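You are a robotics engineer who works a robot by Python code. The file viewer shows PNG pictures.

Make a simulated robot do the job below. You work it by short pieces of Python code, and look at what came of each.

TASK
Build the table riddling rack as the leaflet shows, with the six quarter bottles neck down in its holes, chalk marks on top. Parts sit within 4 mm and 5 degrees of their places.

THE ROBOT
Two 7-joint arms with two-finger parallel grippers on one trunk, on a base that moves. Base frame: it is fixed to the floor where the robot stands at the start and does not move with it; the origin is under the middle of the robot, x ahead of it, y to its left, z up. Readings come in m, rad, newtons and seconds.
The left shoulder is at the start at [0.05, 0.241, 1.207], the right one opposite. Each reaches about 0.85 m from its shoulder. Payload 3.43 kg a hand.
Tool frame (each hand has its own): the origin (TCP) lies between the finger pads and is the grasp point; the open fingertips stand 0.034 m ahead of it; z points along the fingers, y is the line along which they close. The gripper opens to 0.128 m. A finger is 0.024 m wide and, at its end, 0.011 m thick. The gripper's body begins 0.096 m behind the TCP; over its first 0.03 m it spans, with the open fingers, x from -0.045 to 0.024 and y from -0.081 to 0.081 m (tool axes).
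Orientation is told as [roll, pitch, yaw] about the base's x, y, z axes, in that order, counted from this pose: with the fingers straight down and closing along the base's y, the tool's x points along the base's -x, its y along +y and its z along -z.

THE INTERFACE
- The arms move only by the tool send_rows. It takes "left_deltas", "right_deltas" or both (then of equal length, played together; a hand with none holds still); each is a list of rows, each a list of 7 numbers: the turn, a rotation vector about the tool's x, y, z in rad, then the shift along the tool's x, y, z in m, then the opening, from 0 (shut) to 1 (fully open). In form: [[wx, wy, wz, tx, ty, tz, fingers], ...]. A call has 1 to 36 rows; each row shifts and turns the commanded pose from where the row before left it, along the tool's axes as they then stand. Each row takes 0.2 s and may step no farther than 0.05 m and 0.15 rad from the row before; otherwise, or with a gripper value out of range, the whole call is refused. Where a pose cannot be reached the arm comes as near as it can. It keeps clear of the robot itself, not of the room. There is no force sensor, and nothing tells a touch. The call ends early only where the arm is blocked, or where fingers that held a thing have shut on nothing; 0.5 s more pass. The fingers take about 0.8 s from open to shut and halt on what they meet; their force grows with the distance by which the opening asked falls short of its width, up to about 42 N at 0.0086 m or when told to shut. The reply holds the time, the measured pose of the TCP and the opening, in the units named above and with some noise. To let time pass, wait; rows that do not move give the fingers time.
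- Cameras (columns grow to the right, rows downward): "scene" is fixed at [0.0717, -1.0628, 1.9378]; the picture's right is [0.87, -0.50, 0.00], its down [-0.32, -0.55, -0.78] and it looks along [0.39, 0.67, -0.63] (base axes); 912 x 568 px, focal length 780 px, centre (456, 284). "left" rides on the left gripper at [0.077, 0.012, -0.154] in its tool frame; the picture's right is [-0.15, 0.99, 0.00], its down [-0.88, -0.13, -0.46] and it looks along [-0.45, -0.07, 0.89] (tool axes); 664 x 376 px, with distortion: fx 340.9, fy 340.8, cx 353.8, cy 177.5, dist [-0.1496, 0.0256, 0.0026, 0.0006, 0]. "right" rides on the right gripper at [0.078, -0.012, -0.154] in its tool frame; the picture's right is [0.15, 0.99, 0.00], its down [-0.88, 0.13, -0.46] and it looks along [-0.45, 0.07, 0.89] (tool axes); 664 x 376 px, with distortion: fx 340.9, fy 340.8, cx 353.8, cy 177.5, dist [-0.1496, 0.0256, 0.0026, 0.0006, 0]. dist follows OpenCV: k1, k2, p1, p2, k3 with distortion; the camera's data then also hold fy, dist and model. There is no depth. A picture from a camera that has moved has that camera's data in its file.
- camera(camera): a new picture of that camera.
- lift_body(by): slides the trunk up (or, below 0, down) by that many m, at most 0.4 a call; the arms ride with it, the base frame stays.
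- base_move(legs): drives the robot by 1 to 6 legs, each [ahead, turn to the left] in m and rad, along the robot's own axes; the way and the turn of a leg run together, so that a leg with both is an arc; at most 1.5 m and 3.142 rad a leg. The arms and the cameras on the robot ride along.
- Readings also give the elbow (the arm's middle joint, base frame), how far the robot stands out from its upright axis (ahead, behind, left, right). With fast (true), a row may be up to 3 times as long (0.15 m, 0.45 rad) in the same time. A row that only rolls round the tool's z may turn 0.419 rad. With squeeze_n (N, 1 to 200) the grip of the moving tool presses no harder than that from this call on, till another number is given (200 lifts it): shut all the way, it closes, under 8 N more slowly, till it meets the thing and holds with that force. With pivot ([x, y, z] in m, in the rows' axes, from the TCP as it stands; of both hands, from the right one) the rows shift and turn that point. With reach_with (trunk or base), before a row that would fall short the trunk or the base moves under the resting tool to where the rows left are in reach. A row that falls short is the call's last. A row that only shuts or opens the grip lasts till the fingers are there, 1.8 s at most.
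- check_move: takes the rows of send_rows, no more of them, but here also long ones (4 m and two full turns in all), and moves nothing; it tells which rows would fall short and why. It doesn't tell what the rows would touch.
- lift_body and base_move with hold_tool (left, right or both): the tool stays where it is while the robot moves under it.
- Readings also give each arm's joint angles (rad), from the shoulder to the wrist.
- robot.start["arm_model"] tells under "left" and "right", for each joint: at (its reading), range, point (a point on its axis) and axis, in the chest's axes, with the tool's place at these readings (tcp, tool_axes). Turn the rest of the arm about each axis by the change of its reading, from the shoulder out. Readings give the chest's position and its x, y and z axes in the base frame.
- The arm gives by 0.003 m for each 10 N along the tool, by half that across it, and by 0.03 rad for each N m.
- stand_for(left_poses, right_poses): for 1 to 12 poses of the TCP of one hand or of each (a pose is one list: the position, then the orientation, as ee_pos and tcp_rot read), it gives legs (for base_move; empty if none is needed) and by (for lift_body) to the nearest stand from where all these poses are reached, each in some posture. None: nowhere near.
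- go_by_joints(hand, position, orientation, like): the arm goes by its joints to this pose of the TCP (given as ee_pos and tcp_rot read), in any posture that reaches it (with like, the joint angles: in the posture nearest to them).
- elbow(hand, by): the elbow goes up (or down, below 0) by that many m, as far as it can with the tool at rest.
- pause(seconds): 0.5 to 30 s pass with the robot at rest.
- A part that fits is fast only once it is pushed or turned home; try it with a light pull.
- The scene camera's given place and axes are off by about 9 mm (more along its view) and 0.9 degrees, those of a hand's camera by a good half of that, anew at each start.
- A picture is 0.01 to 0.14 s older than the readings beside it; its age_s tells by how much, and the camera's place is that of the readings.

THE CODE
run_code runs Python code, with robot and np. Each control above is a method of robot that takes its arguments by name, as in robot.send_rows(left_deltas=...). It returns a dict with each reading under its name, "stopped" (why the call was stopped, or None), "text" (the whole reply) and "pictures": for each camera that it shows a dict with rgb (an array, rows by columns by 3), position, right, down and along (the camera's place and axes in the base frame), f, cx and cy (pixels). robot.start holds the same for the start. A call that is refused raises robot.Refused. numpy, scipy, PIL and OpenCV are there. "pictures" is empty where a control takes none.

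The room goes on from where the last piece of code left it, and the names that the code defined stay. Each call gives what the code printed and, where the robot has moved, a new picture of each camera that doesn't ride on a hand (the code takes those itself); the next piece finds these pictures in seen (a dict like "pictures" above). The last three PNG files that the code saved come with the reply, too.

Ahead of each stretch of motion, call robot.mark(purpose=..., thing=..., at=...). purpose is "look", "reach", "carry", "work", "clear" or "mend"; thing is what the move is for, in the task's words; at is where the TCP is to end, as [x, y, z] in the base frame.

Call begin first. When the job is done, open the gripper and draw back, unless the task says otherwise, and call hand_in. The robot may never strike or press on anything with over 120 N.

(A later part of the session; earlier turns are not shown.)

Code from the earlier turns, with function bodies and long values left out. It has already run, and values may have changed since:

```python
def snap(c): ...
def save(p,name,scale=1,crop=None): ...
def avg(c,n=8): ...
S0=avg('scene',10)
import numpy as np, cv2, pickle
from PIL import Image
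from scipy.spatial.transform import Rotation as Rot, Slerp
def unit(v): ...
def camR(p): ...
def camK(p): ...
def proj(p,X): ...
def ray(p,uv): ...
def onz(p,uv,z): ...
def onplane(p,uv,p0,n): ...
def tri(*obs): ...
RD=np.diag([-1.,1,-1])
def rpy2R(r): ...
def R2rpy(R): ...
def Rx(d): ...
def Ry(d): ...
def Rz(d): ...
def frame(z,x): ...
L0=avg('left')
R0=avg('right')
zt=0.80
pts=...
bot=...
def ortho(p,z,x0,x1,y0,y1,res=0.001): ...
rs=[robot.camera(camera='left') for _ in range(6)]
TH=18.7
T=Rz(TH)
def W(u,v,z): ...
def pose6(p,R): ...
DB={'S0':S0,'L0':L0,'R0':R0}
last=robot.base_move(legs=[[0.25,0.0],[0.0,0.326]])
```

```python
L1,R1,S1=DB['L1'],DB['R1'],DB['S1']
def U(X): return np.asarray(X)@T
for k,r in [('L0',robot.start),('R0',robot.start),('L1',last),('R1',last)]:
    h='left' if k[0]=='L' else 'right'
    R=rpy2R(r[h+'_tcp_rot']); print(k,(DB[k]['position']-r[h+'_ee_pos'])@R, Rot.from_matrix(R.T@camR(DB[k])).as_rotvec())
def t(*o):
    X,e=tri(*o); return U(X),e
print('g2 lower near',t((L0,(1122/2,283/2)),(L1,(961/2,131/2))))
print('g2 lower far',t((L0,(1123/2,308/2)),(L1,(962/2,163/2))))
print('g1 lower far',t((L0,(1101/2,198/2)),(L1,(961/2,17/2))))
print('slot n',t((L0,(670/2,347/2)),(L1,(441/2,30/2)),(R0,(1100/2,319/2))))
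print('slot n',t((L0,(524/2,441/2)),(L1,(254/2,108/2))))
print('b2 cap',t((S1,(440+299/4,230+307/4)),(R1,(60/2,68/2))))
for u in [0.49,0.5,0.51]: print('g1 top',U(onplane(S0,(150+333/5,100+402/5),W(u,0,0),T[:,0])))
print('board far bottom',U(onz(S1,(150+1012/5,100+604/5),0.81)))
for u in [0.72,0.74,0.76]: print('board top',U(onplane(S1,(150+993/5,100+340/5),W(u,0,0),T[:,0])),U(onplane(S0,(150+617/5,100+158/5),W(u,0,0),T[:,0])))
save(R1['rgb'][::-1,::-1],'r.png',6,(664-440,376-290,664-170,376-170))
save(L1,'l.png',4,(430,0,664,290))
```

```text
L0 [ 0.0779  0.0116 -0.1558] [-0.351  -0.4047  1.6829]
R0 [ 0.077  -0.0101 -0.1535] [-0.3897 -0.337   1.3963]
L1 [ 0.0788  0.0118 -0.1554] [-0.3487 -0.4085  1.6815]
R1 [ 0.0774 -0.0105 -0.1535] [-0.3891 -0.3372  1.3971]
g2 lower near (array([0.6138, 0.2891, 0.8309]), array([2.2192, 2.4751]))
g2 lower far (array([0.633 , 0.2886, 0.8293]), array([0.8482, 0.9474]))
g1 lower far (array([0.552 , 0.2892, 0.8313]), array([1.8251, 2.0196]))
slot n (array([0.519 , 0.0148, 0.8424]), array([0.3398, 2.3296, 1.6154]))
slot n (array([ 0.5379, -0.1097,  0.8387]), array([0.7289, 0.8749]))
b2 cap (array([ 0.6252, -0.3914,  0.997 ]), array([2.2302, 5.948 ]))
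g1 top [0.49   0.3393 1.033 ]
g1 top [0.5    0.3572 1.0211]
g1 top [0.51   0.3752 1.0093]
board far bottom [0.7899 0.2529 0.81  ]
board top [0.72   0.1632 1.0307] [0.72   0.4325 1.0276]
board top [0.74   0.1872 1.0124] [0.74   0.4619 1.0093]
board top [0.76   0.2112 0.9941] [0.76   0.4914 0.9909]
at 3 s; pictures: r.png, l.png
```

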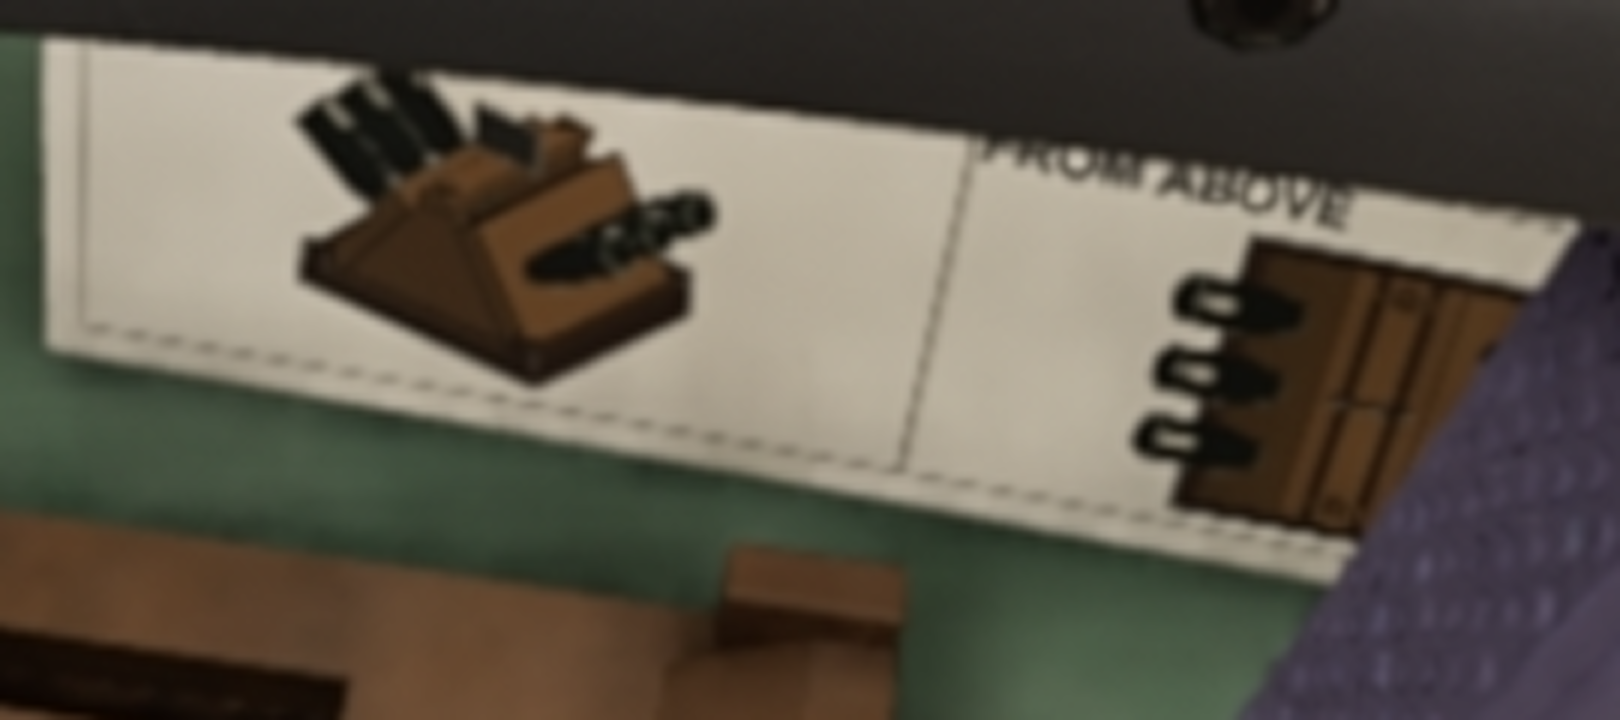

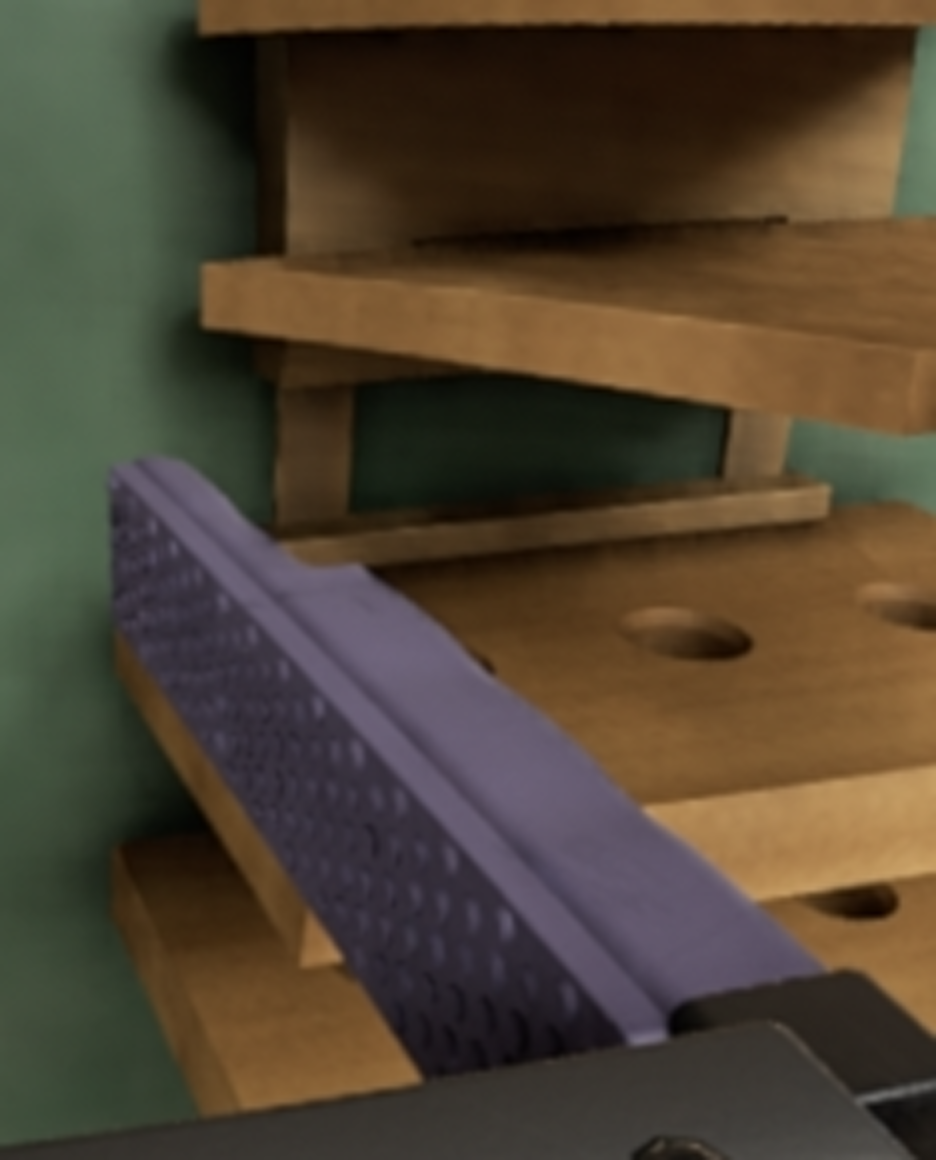

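```python
lib2=r'''
TH=18.7; T=Rz(TH)
def W(*a):
    v=np.array(a[0] if len(a)==1 else a,float); return v@T.T
def U(X): return np.asarray(X,float)@T
def meas(h,r=None):
    r=r or last
    return U(r[h+'_ee_pos']),T.T@rpy2R(r[h+'_tcp_rot'])
def rv(R): return Rot.from_matrix(R).as_rotvec()
def RV(v): return Rot.from_rotvec(v).as_matrix()
def dense(start,wps,blend=0.04):
    # waypoints (p,R,g) -> dense rounded path
    P=[start]+[(np.array(w[0],float),w[1],w[2]) for w in wps]
    L=[max(np.linalg.norm(b[0]-a[0]),np.linalg.norm(rv(a[1].T@b[1]))*0.3,1e-4) for a,b in zip(P[:-1],P[1:])]
    def lerp(a,b,t): return (a[0]+(b[0]-a[0])*t,a[1]@RV(rv(a[1].T@b[1])*t),a[2]+(b[2]-a[2])*t)
    bl=blend if hasattr(blend,'__len__') else [blend]*(len(P)-2)
    B=[0]+[min(bl[i],L[i]*0.5,L[i+1]*0.5) for i in range(len(P)-2)]+[0]
    out=[]
    for i in range(len(P)-1):
        t0=B[i]/L[i]; t1=1-B[i+1]/L[i]
        out+=[lerp(P[i],P[i+1],t) for t in np.linspace(t0,t1,20)]
        if i<len(P)-2 and B[i+1]>0:
            a=lerp(P[i],P[i+1],t1); c=lerp(P[i+1],P[i+2],B[i+1]/L[i+1])
            out+=[lerp(lerp(a,P[i+1],t),lerp(P[i+1],c,t),t) for t in np.linspace(0,1,14)[1:-1]]
    s=np.r_[0,np.cumsum([max(np.linalg.norm(b[0]-a[0]),np.linalg.norm(rv(a[1].T@b[1]))*0.3,1e-7) for a,b in zip(out[:-1],out[1:])])]
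    def at(f):
        x=f*s[-1]; i=min(max(np.searchsorted(s,x)-1,0),len(s)-2); return lerp(out[i],out[i+1],(x-s[i])/(s[i+1]-s[i]))
    return at,s[-1]
def profile(n):
    k=min(2.5,n/2); t=np.arange(n)+0.5
    v=np.minimum(1,np.minimum(t,n-t)/k); return np.cumsum(v)/v.sum()
def plan(left=None,right=None,step=0.038,blend=0.04,nmin=1):
    D={h:dense(CMD[h],w,blend) for h,w in (('left',left),('right',right)) if w}
    L=max(d[1] for d in D.values()); n=nmin
    while np.max(np.diff(np.r_[0,profile(n)]))*L>step: n+=1
    return {h:[d[0](f) for f in profile(n)] for h,d in D.items()}
def torows(a,seq):
    rows=[]
    for b in seq:
        rows.append([*map(float,rv(a[1].T@b[1])),*map(float,a[1].T@(b[0]-a[0])),float(np.clip(b[2]/0.128,0,1))]); a=b
    return rows
def check(pl):
    r=robot.check_move(**{h+'_deltas':torows(CMD[h],s if len(s)<=36 else s[::-2][::-1]) for h,s in pl.items()})
    return r['text']
def status(hs=('left','right')):
    for h in hs:
        p,R=meas(h)
        print(h,'p',p,'err mm',((p-CMD[h][0])*1e3).round(1),'rot deg',np.degrees(rv(R@CMD[h][1].T)).round(2),'w',last[h+'_grip_width'],'\n   q',last[h+'_joint angles'],'elb',U(last[h+'_elbow']))
    print('  t',last['clock'],'chest',U(last['chest position']),'stopped',last['stopped'])
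LOG=[]
def run(pl,quiet=False,**kw):
    global last
    n=len(next(iter(pl.values())))
    for i in range(0,n,36):
        last=robot.send_rows(**{h+'_deltas':torows(CMD[h],s[i:i+36]) for h,s in pl.items()},**kw)
        for h,s in pl.items(): CMD[h]=s[i:i+36][-1]
        LOG.append(({k:v for k,v in last.items() if k!='pictures'},dict(CMD)))
        if last['stopped']:
            print('STOPPED',last['text']); status(pl.keys()); raise RuntimeError('stopped')
    if not quiet: status(pl.keys())
def mark(purpose,thing,p): robot.mark(purpose=purpose,thing=thing,at=[float(x) for x in W(p)])
def grip(h,g,**kw):
    run({h:[(CMD[h][0],CMD[h][1],g)]},**kw)
def shot(name,c,n=5):
    p=avg(c,n); p['cam']=c
    p['read']={k:v for k,v in last.items() if k!='pictures'}; p['cmd']=dict(CMD)
    DB[name]=p; return p
AM=robot.start['arm_model']
def fk(h,q):
    m=AM[h]; R=np.eye(3); t=np.zeros(3); pts=[]; axs=[]
    for i in range(7):
        a=unit(m['axis'][i]); p=np.array(m['point'][i]); pts.append(R@p+t); axs.append(R@a)
        Ri=RV(a*(q[i]-m['at'][i])); t=t+R@(p-Ri@p); R=R@Ri
    return R@np.array(m['tcp'])+t,R@np.array(m['tool_axes']).T,np.array(pts),np.array(axs)
def chest(r=None):
    r=r or last
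    return U(r['chest position']),T.T@np.array(r['chest axes']).T
def fkw(h,q,ch=None):
    c,C=ch or chest(); p,R,pts,ax=fk(h,q); return C@p+c,C@R,pts@C.T+c,ax@C.T
def ik(h,p,R,q0,ch=None,it=60):
    ch=ch or chest(); q=np.array(q0,float); rg=np.array(AM[h]['range'])
    for _ in range(it):
        a,A,pts,ax=fkw(h,q,ch); e=np.r_[p-a,0.25*rv(R@A.T)]
        if np.linalg.norm(e)<2e-4: break
        J=np.vstack([np.cross(ax,a-pts).T,0.25*ax.T]); w=np.ones(7)
        for _ in range(2):
            dq=(J*w).T@np.linalg.solve((J*w)@J.T+1e-4*np.eye(6),e)
            mg=np.where(dq>0,rg[:,1]-q,q-rg[:,0]); w=np.clip((mg-0.02)/0.4,1e-3,1)**2
        dq*=min(1,0.2/np.abs(dq).max()); q=np.clip(q+dq,rg[:,0]+.02,rg[:,1]-.02)
    return q,np.linalg.norm(e)
def sim(h,seq,q0=None,ch=None,show=True):
    q=np.array(last[h+'_joint angles'] if q0 is None else q0); Q=[];E=[]
    for s in seq:
        q,e=ik(h,s[0],s[1],q,ch); Q.append(q);E.append(e)
    Q=np.array(Q); rg=np.array(AM[h]['range']); mg=np.minimum(Q-rg[:,0],rg[:,1]-Q).min(0)
    if show: print(h,'maxerr %.4f'%max(E),'q',Q[-1].round(2),'margins',mg.round(2),'elb',fkw(h,Q[-1],ch)[2][3].round(3))
    return Q
'''
open('lib2.py','w').write(lib2); exec(lib2)
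CMD={h:(*meas(h),0.128) for h in('left','right')}
for k in DB: DB[k]['cam']={'S':'scene','L':'left','R':'right'}[k[0]]; DB[k]['read']={a:b for a,b in (robot.start if k[1]=='0' else last).items() if a!='pictures'}
status()
print(fkw('left',last['left_joint angles'])[0],fkw('right',last['right_joint angles'])[0])
# leaflet plane
bl=U(onz(S0,(440+42/5,130+622/5),0.803)); print(bl,U(onplane(S0,(440+257/5,130+42/5),W(bl),T[:,1])))
br=U(onz(S0,(440+735/5,130+1020/5),0.803)); print(br,U(onplane(S0,(440+1020/5,130+372/5),W(br),T[:,1])))
```

```text
left p [0.6183 0.1417 1.0631] err mm [0. 0. 0.] rot deg [0. 0. 0.] w 0.128 
   q [1.71, 0.941, -1.41, 2.072, 1.778, -1.768, 1.161] elb [0.4782 0.4026 1.2369]
right p [ 0.6721 -0.1583  1.0652] err mm [0. 0. 0.] rot deg [0. 0. 0.] w 0.128 
   q [1.599, 0.436, -1.307, 1.731, -1.499, 1.84, -1.833] elb [ 0.5809 -0.4295  1.2204]
  t 3.0 chest [ 0.2383 -0.0808  1.2066] stopped None
[0.618  0.1415 1.0644] [ 0.672  -0.158   1.0646]
[ 0.8516 -0.0195  0.803 ] [ 1.0048 -0.0195  1.0546]
[ 0.8354 -0.4307  0.803 ] [ 0.9973 -0.4307  1.0529]
at 3 s; pictures: none, as the robot has not moved
```

```python
RG=Rz(-90)@RD
pl=plan(left=[([0.62,0.24,1.125],Rz(-35)@RD,0.10),([0.623,0.43,1.125],RG,0.07)],right=[([0.865,-0.325,1.10],Ry(-27)@RD,0.128)],blend=0.08)
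print(check(pl)); sim('left',pl['left']); sim('right',pl['right'])
mark('reach','gable of the riddling rack (right hand reads the leaflet)',[0.623,0.43,1.125])
run(pl)
L2=shot('L2','left');R2=shot('R2','right',10)
save(L2,'l.png',2);save(R2['rgb'][::-1,::-1],'r.png',3,(0,120,520,376))
```

```text
every row is in reach
left maxerr 0.0001 q [ 2.19  1.39 -1.79  1.58  1.69 -1.95 -1.38] margins [0.78 1.17 0.77 0.44 1.01 0.05 1.62] elb [0.347 0.463 1.246]
right maxerr 0.0000 q [ 1.62  0.72 -1.31  1.47 -1.88  1.52 -2.41] margins [1.34 0.85 1.25 0.78 0.98 0.17 0.59] elb [ 0.537 -0.51   1.223]
left p [0.6231 0.4302 1.1263] err mm [0.1 0.2 1.3] rot deg [0.06 0.06 0.14] w 0.0699 
   q [1.909, 1.393, -1.466, 1.576, 1.639, -2.009, -1.375] elb [0.3496 0.4636 1.2323]
right p [ 0.8648 -0.3241  1.0993] err mm [-0.2  0.9 -0.7] rot deg [-0.2   0.13  0.16] w 0.128 
   q [1.707, 0.735, -1.449, 1.471, -1.81, 1.447, -2.4] elb [ 0.5317 -0.5124  1.2399]
  t 6.4 chest [ 0.2382 -0.0803  1.2062] stopped None
at 6 s; pictures: scene, l.png, r.png
```

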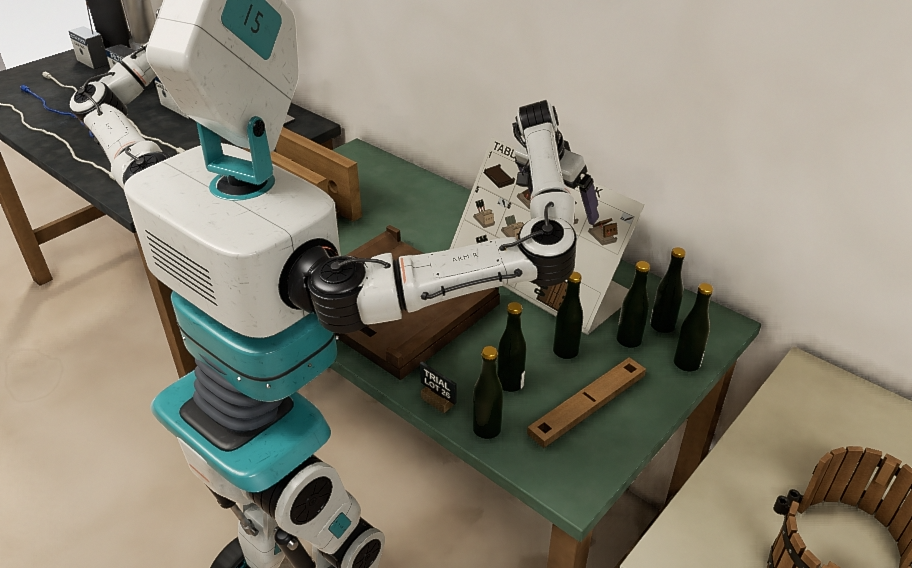

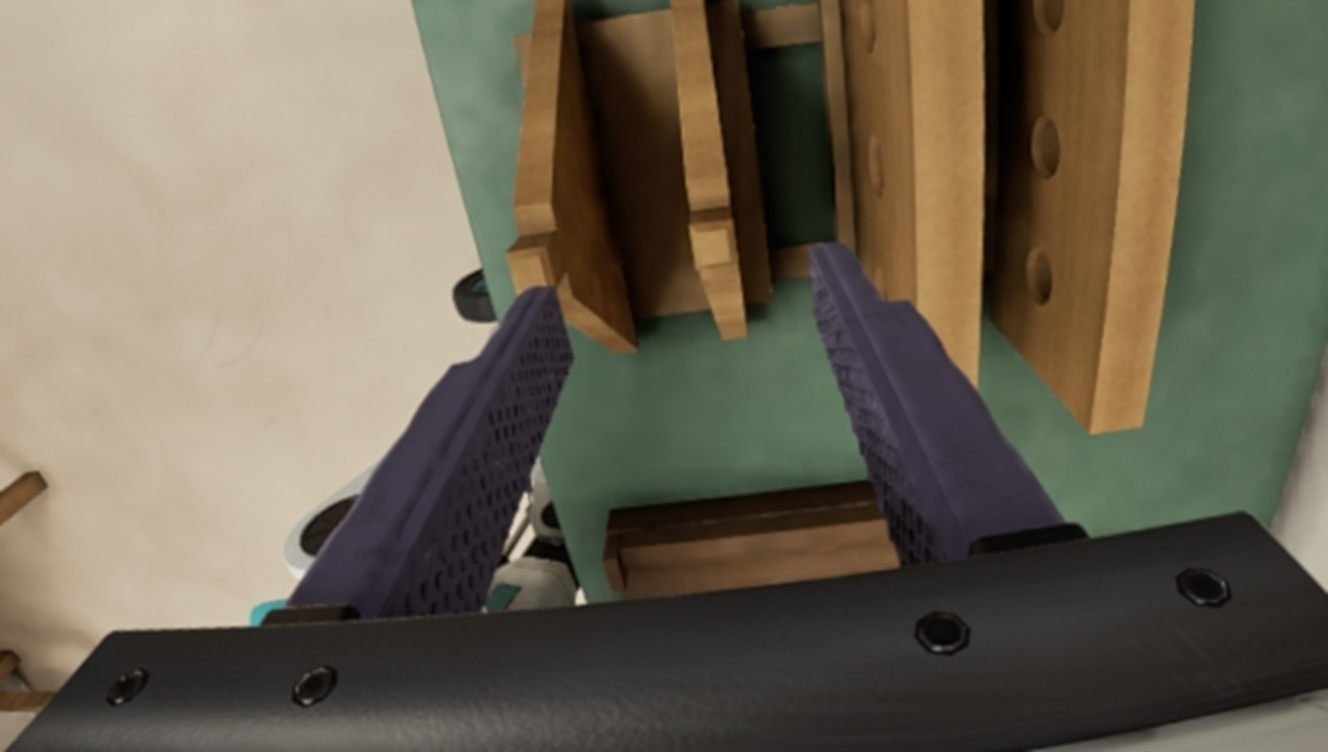

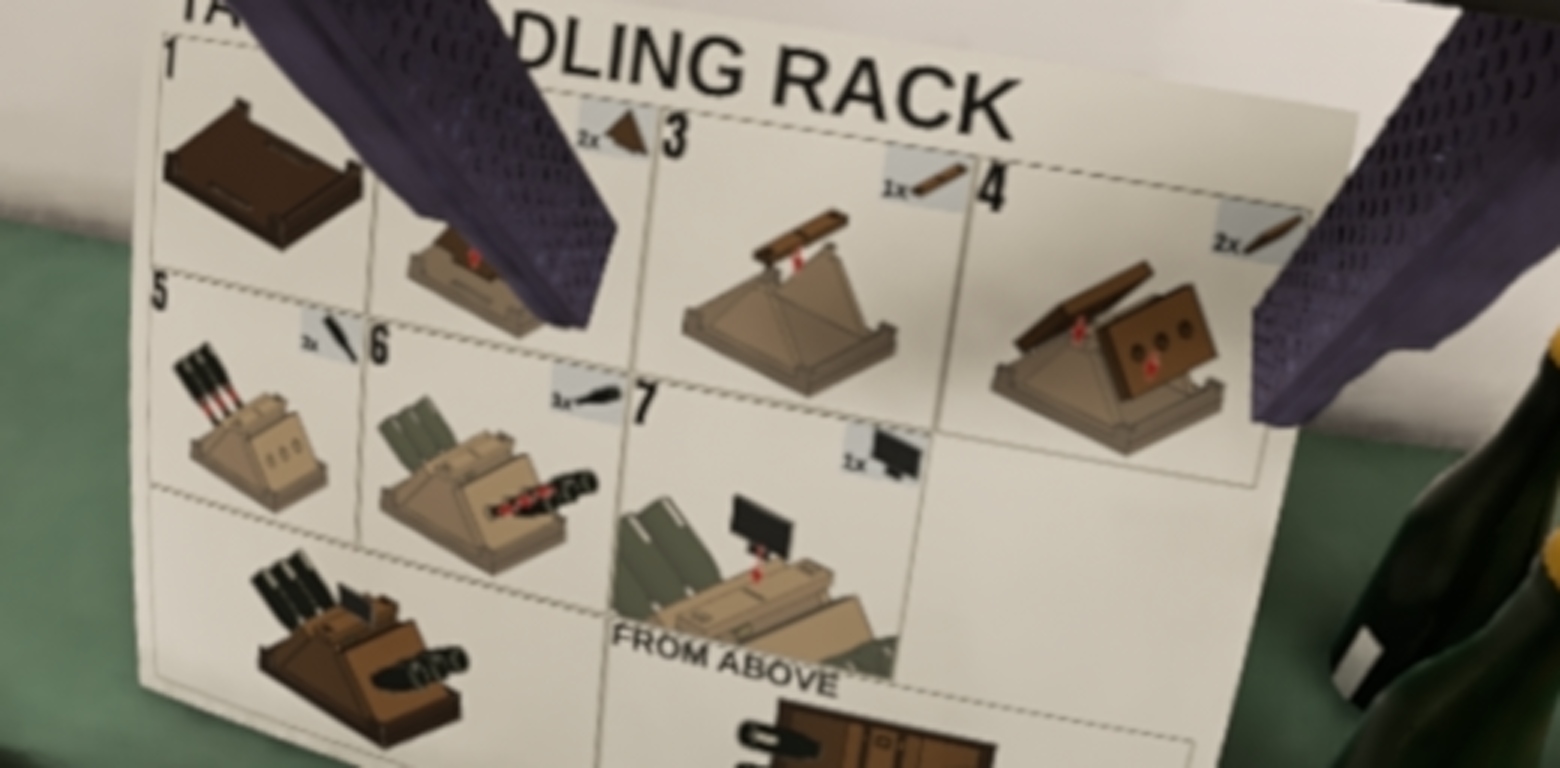

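```python
def zoom(p,name,crop,scale=4,gamma=1.0,lines=None,pts=None,grid=True,color=(0,255,255)):
    a=p['rgb'][crop[1]:crop[3],crop[0]:crop[2]].astype(np.float32)/255
    a=cv2.resize(a,None,fx=scale,fy=scale,interpolation=cv2.INTER_CUBIC).clip(0,1)**gamma
    a=np.ascontiguousarray((a*255).astype(np.uint8)); o=np.array(crop[:2])
    if lines:
        for l in lines: cv2.polylines(a,[np.round(((l-o)*scale-0.5)*16).astype(np.int32)],False,color,1,cv2.LINE_AA,4)
    if pts is not None:
        for q in pts: cv2.circle(a,tuple(int(x) for x in np.round(((q-o)*scale-.5)*16)),24,(255,0,0),-1,cv2.LINE_AA,4)
    Image.fromarray(a).save(name)
S2=shot('S2','scene',8)
zoom(L1,'a.png',(0,0,380,270),4,0.6)
zoom(L0,'b.png',(180,90,500,320),4,0.6)
zoom(R0,'c.png',(350,100,664,300),4,0.6)
```

```text
at 6 s; pictures: a.png, b.png, c.png
```

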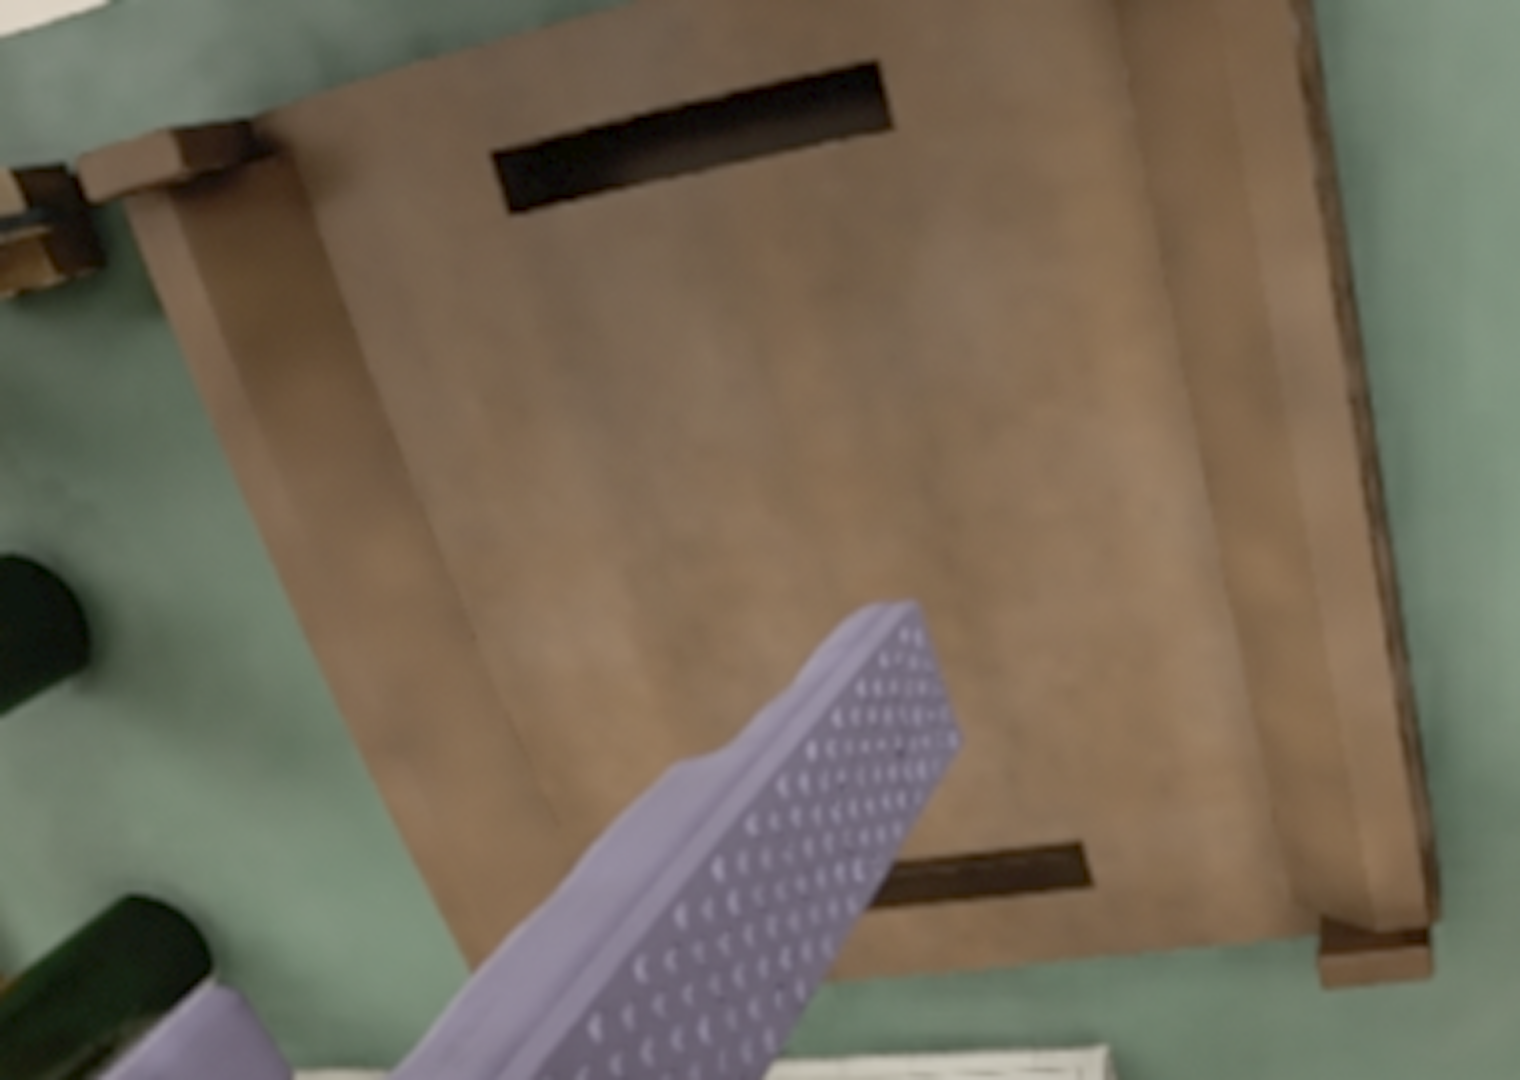

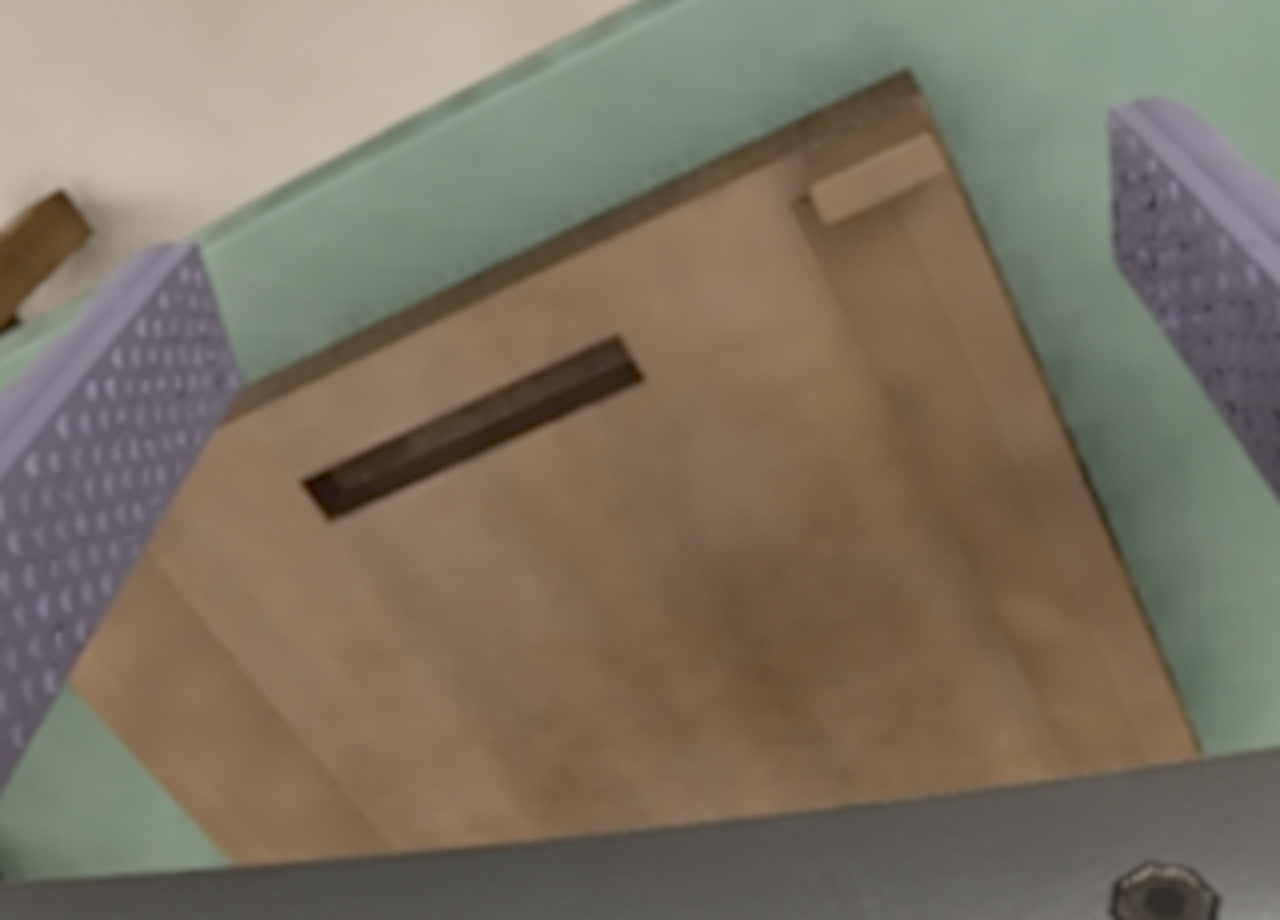

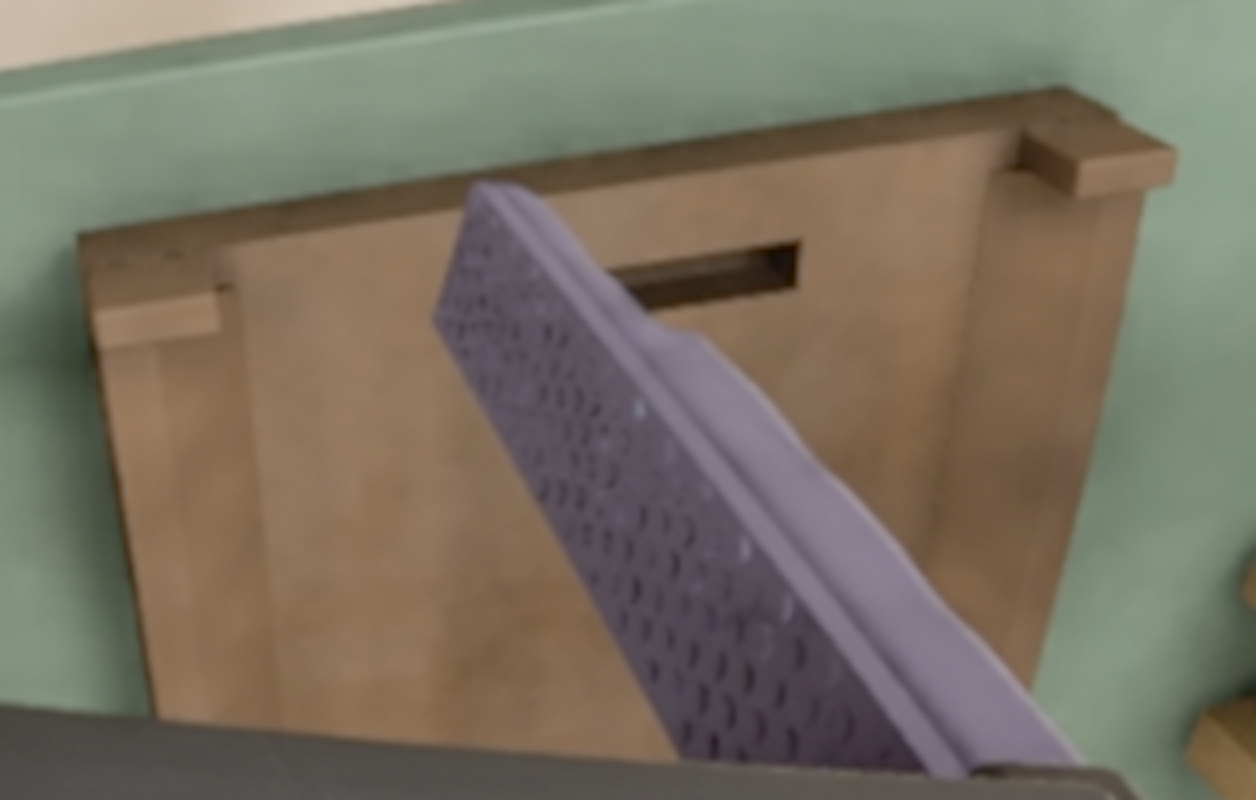

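```python
zoom(R1,'a.png',(270,0,664,240),4,0.6)
zoom(L2,'b.png',(230,0,430,190),6,0.7)
zoom(R2,'c.png',(240,90,350,180),10,0.8); Image.open('c.png').rotate(180).save('c.png')
```

```text
at 6 s; pictures: a.png, b.png, c.png
```

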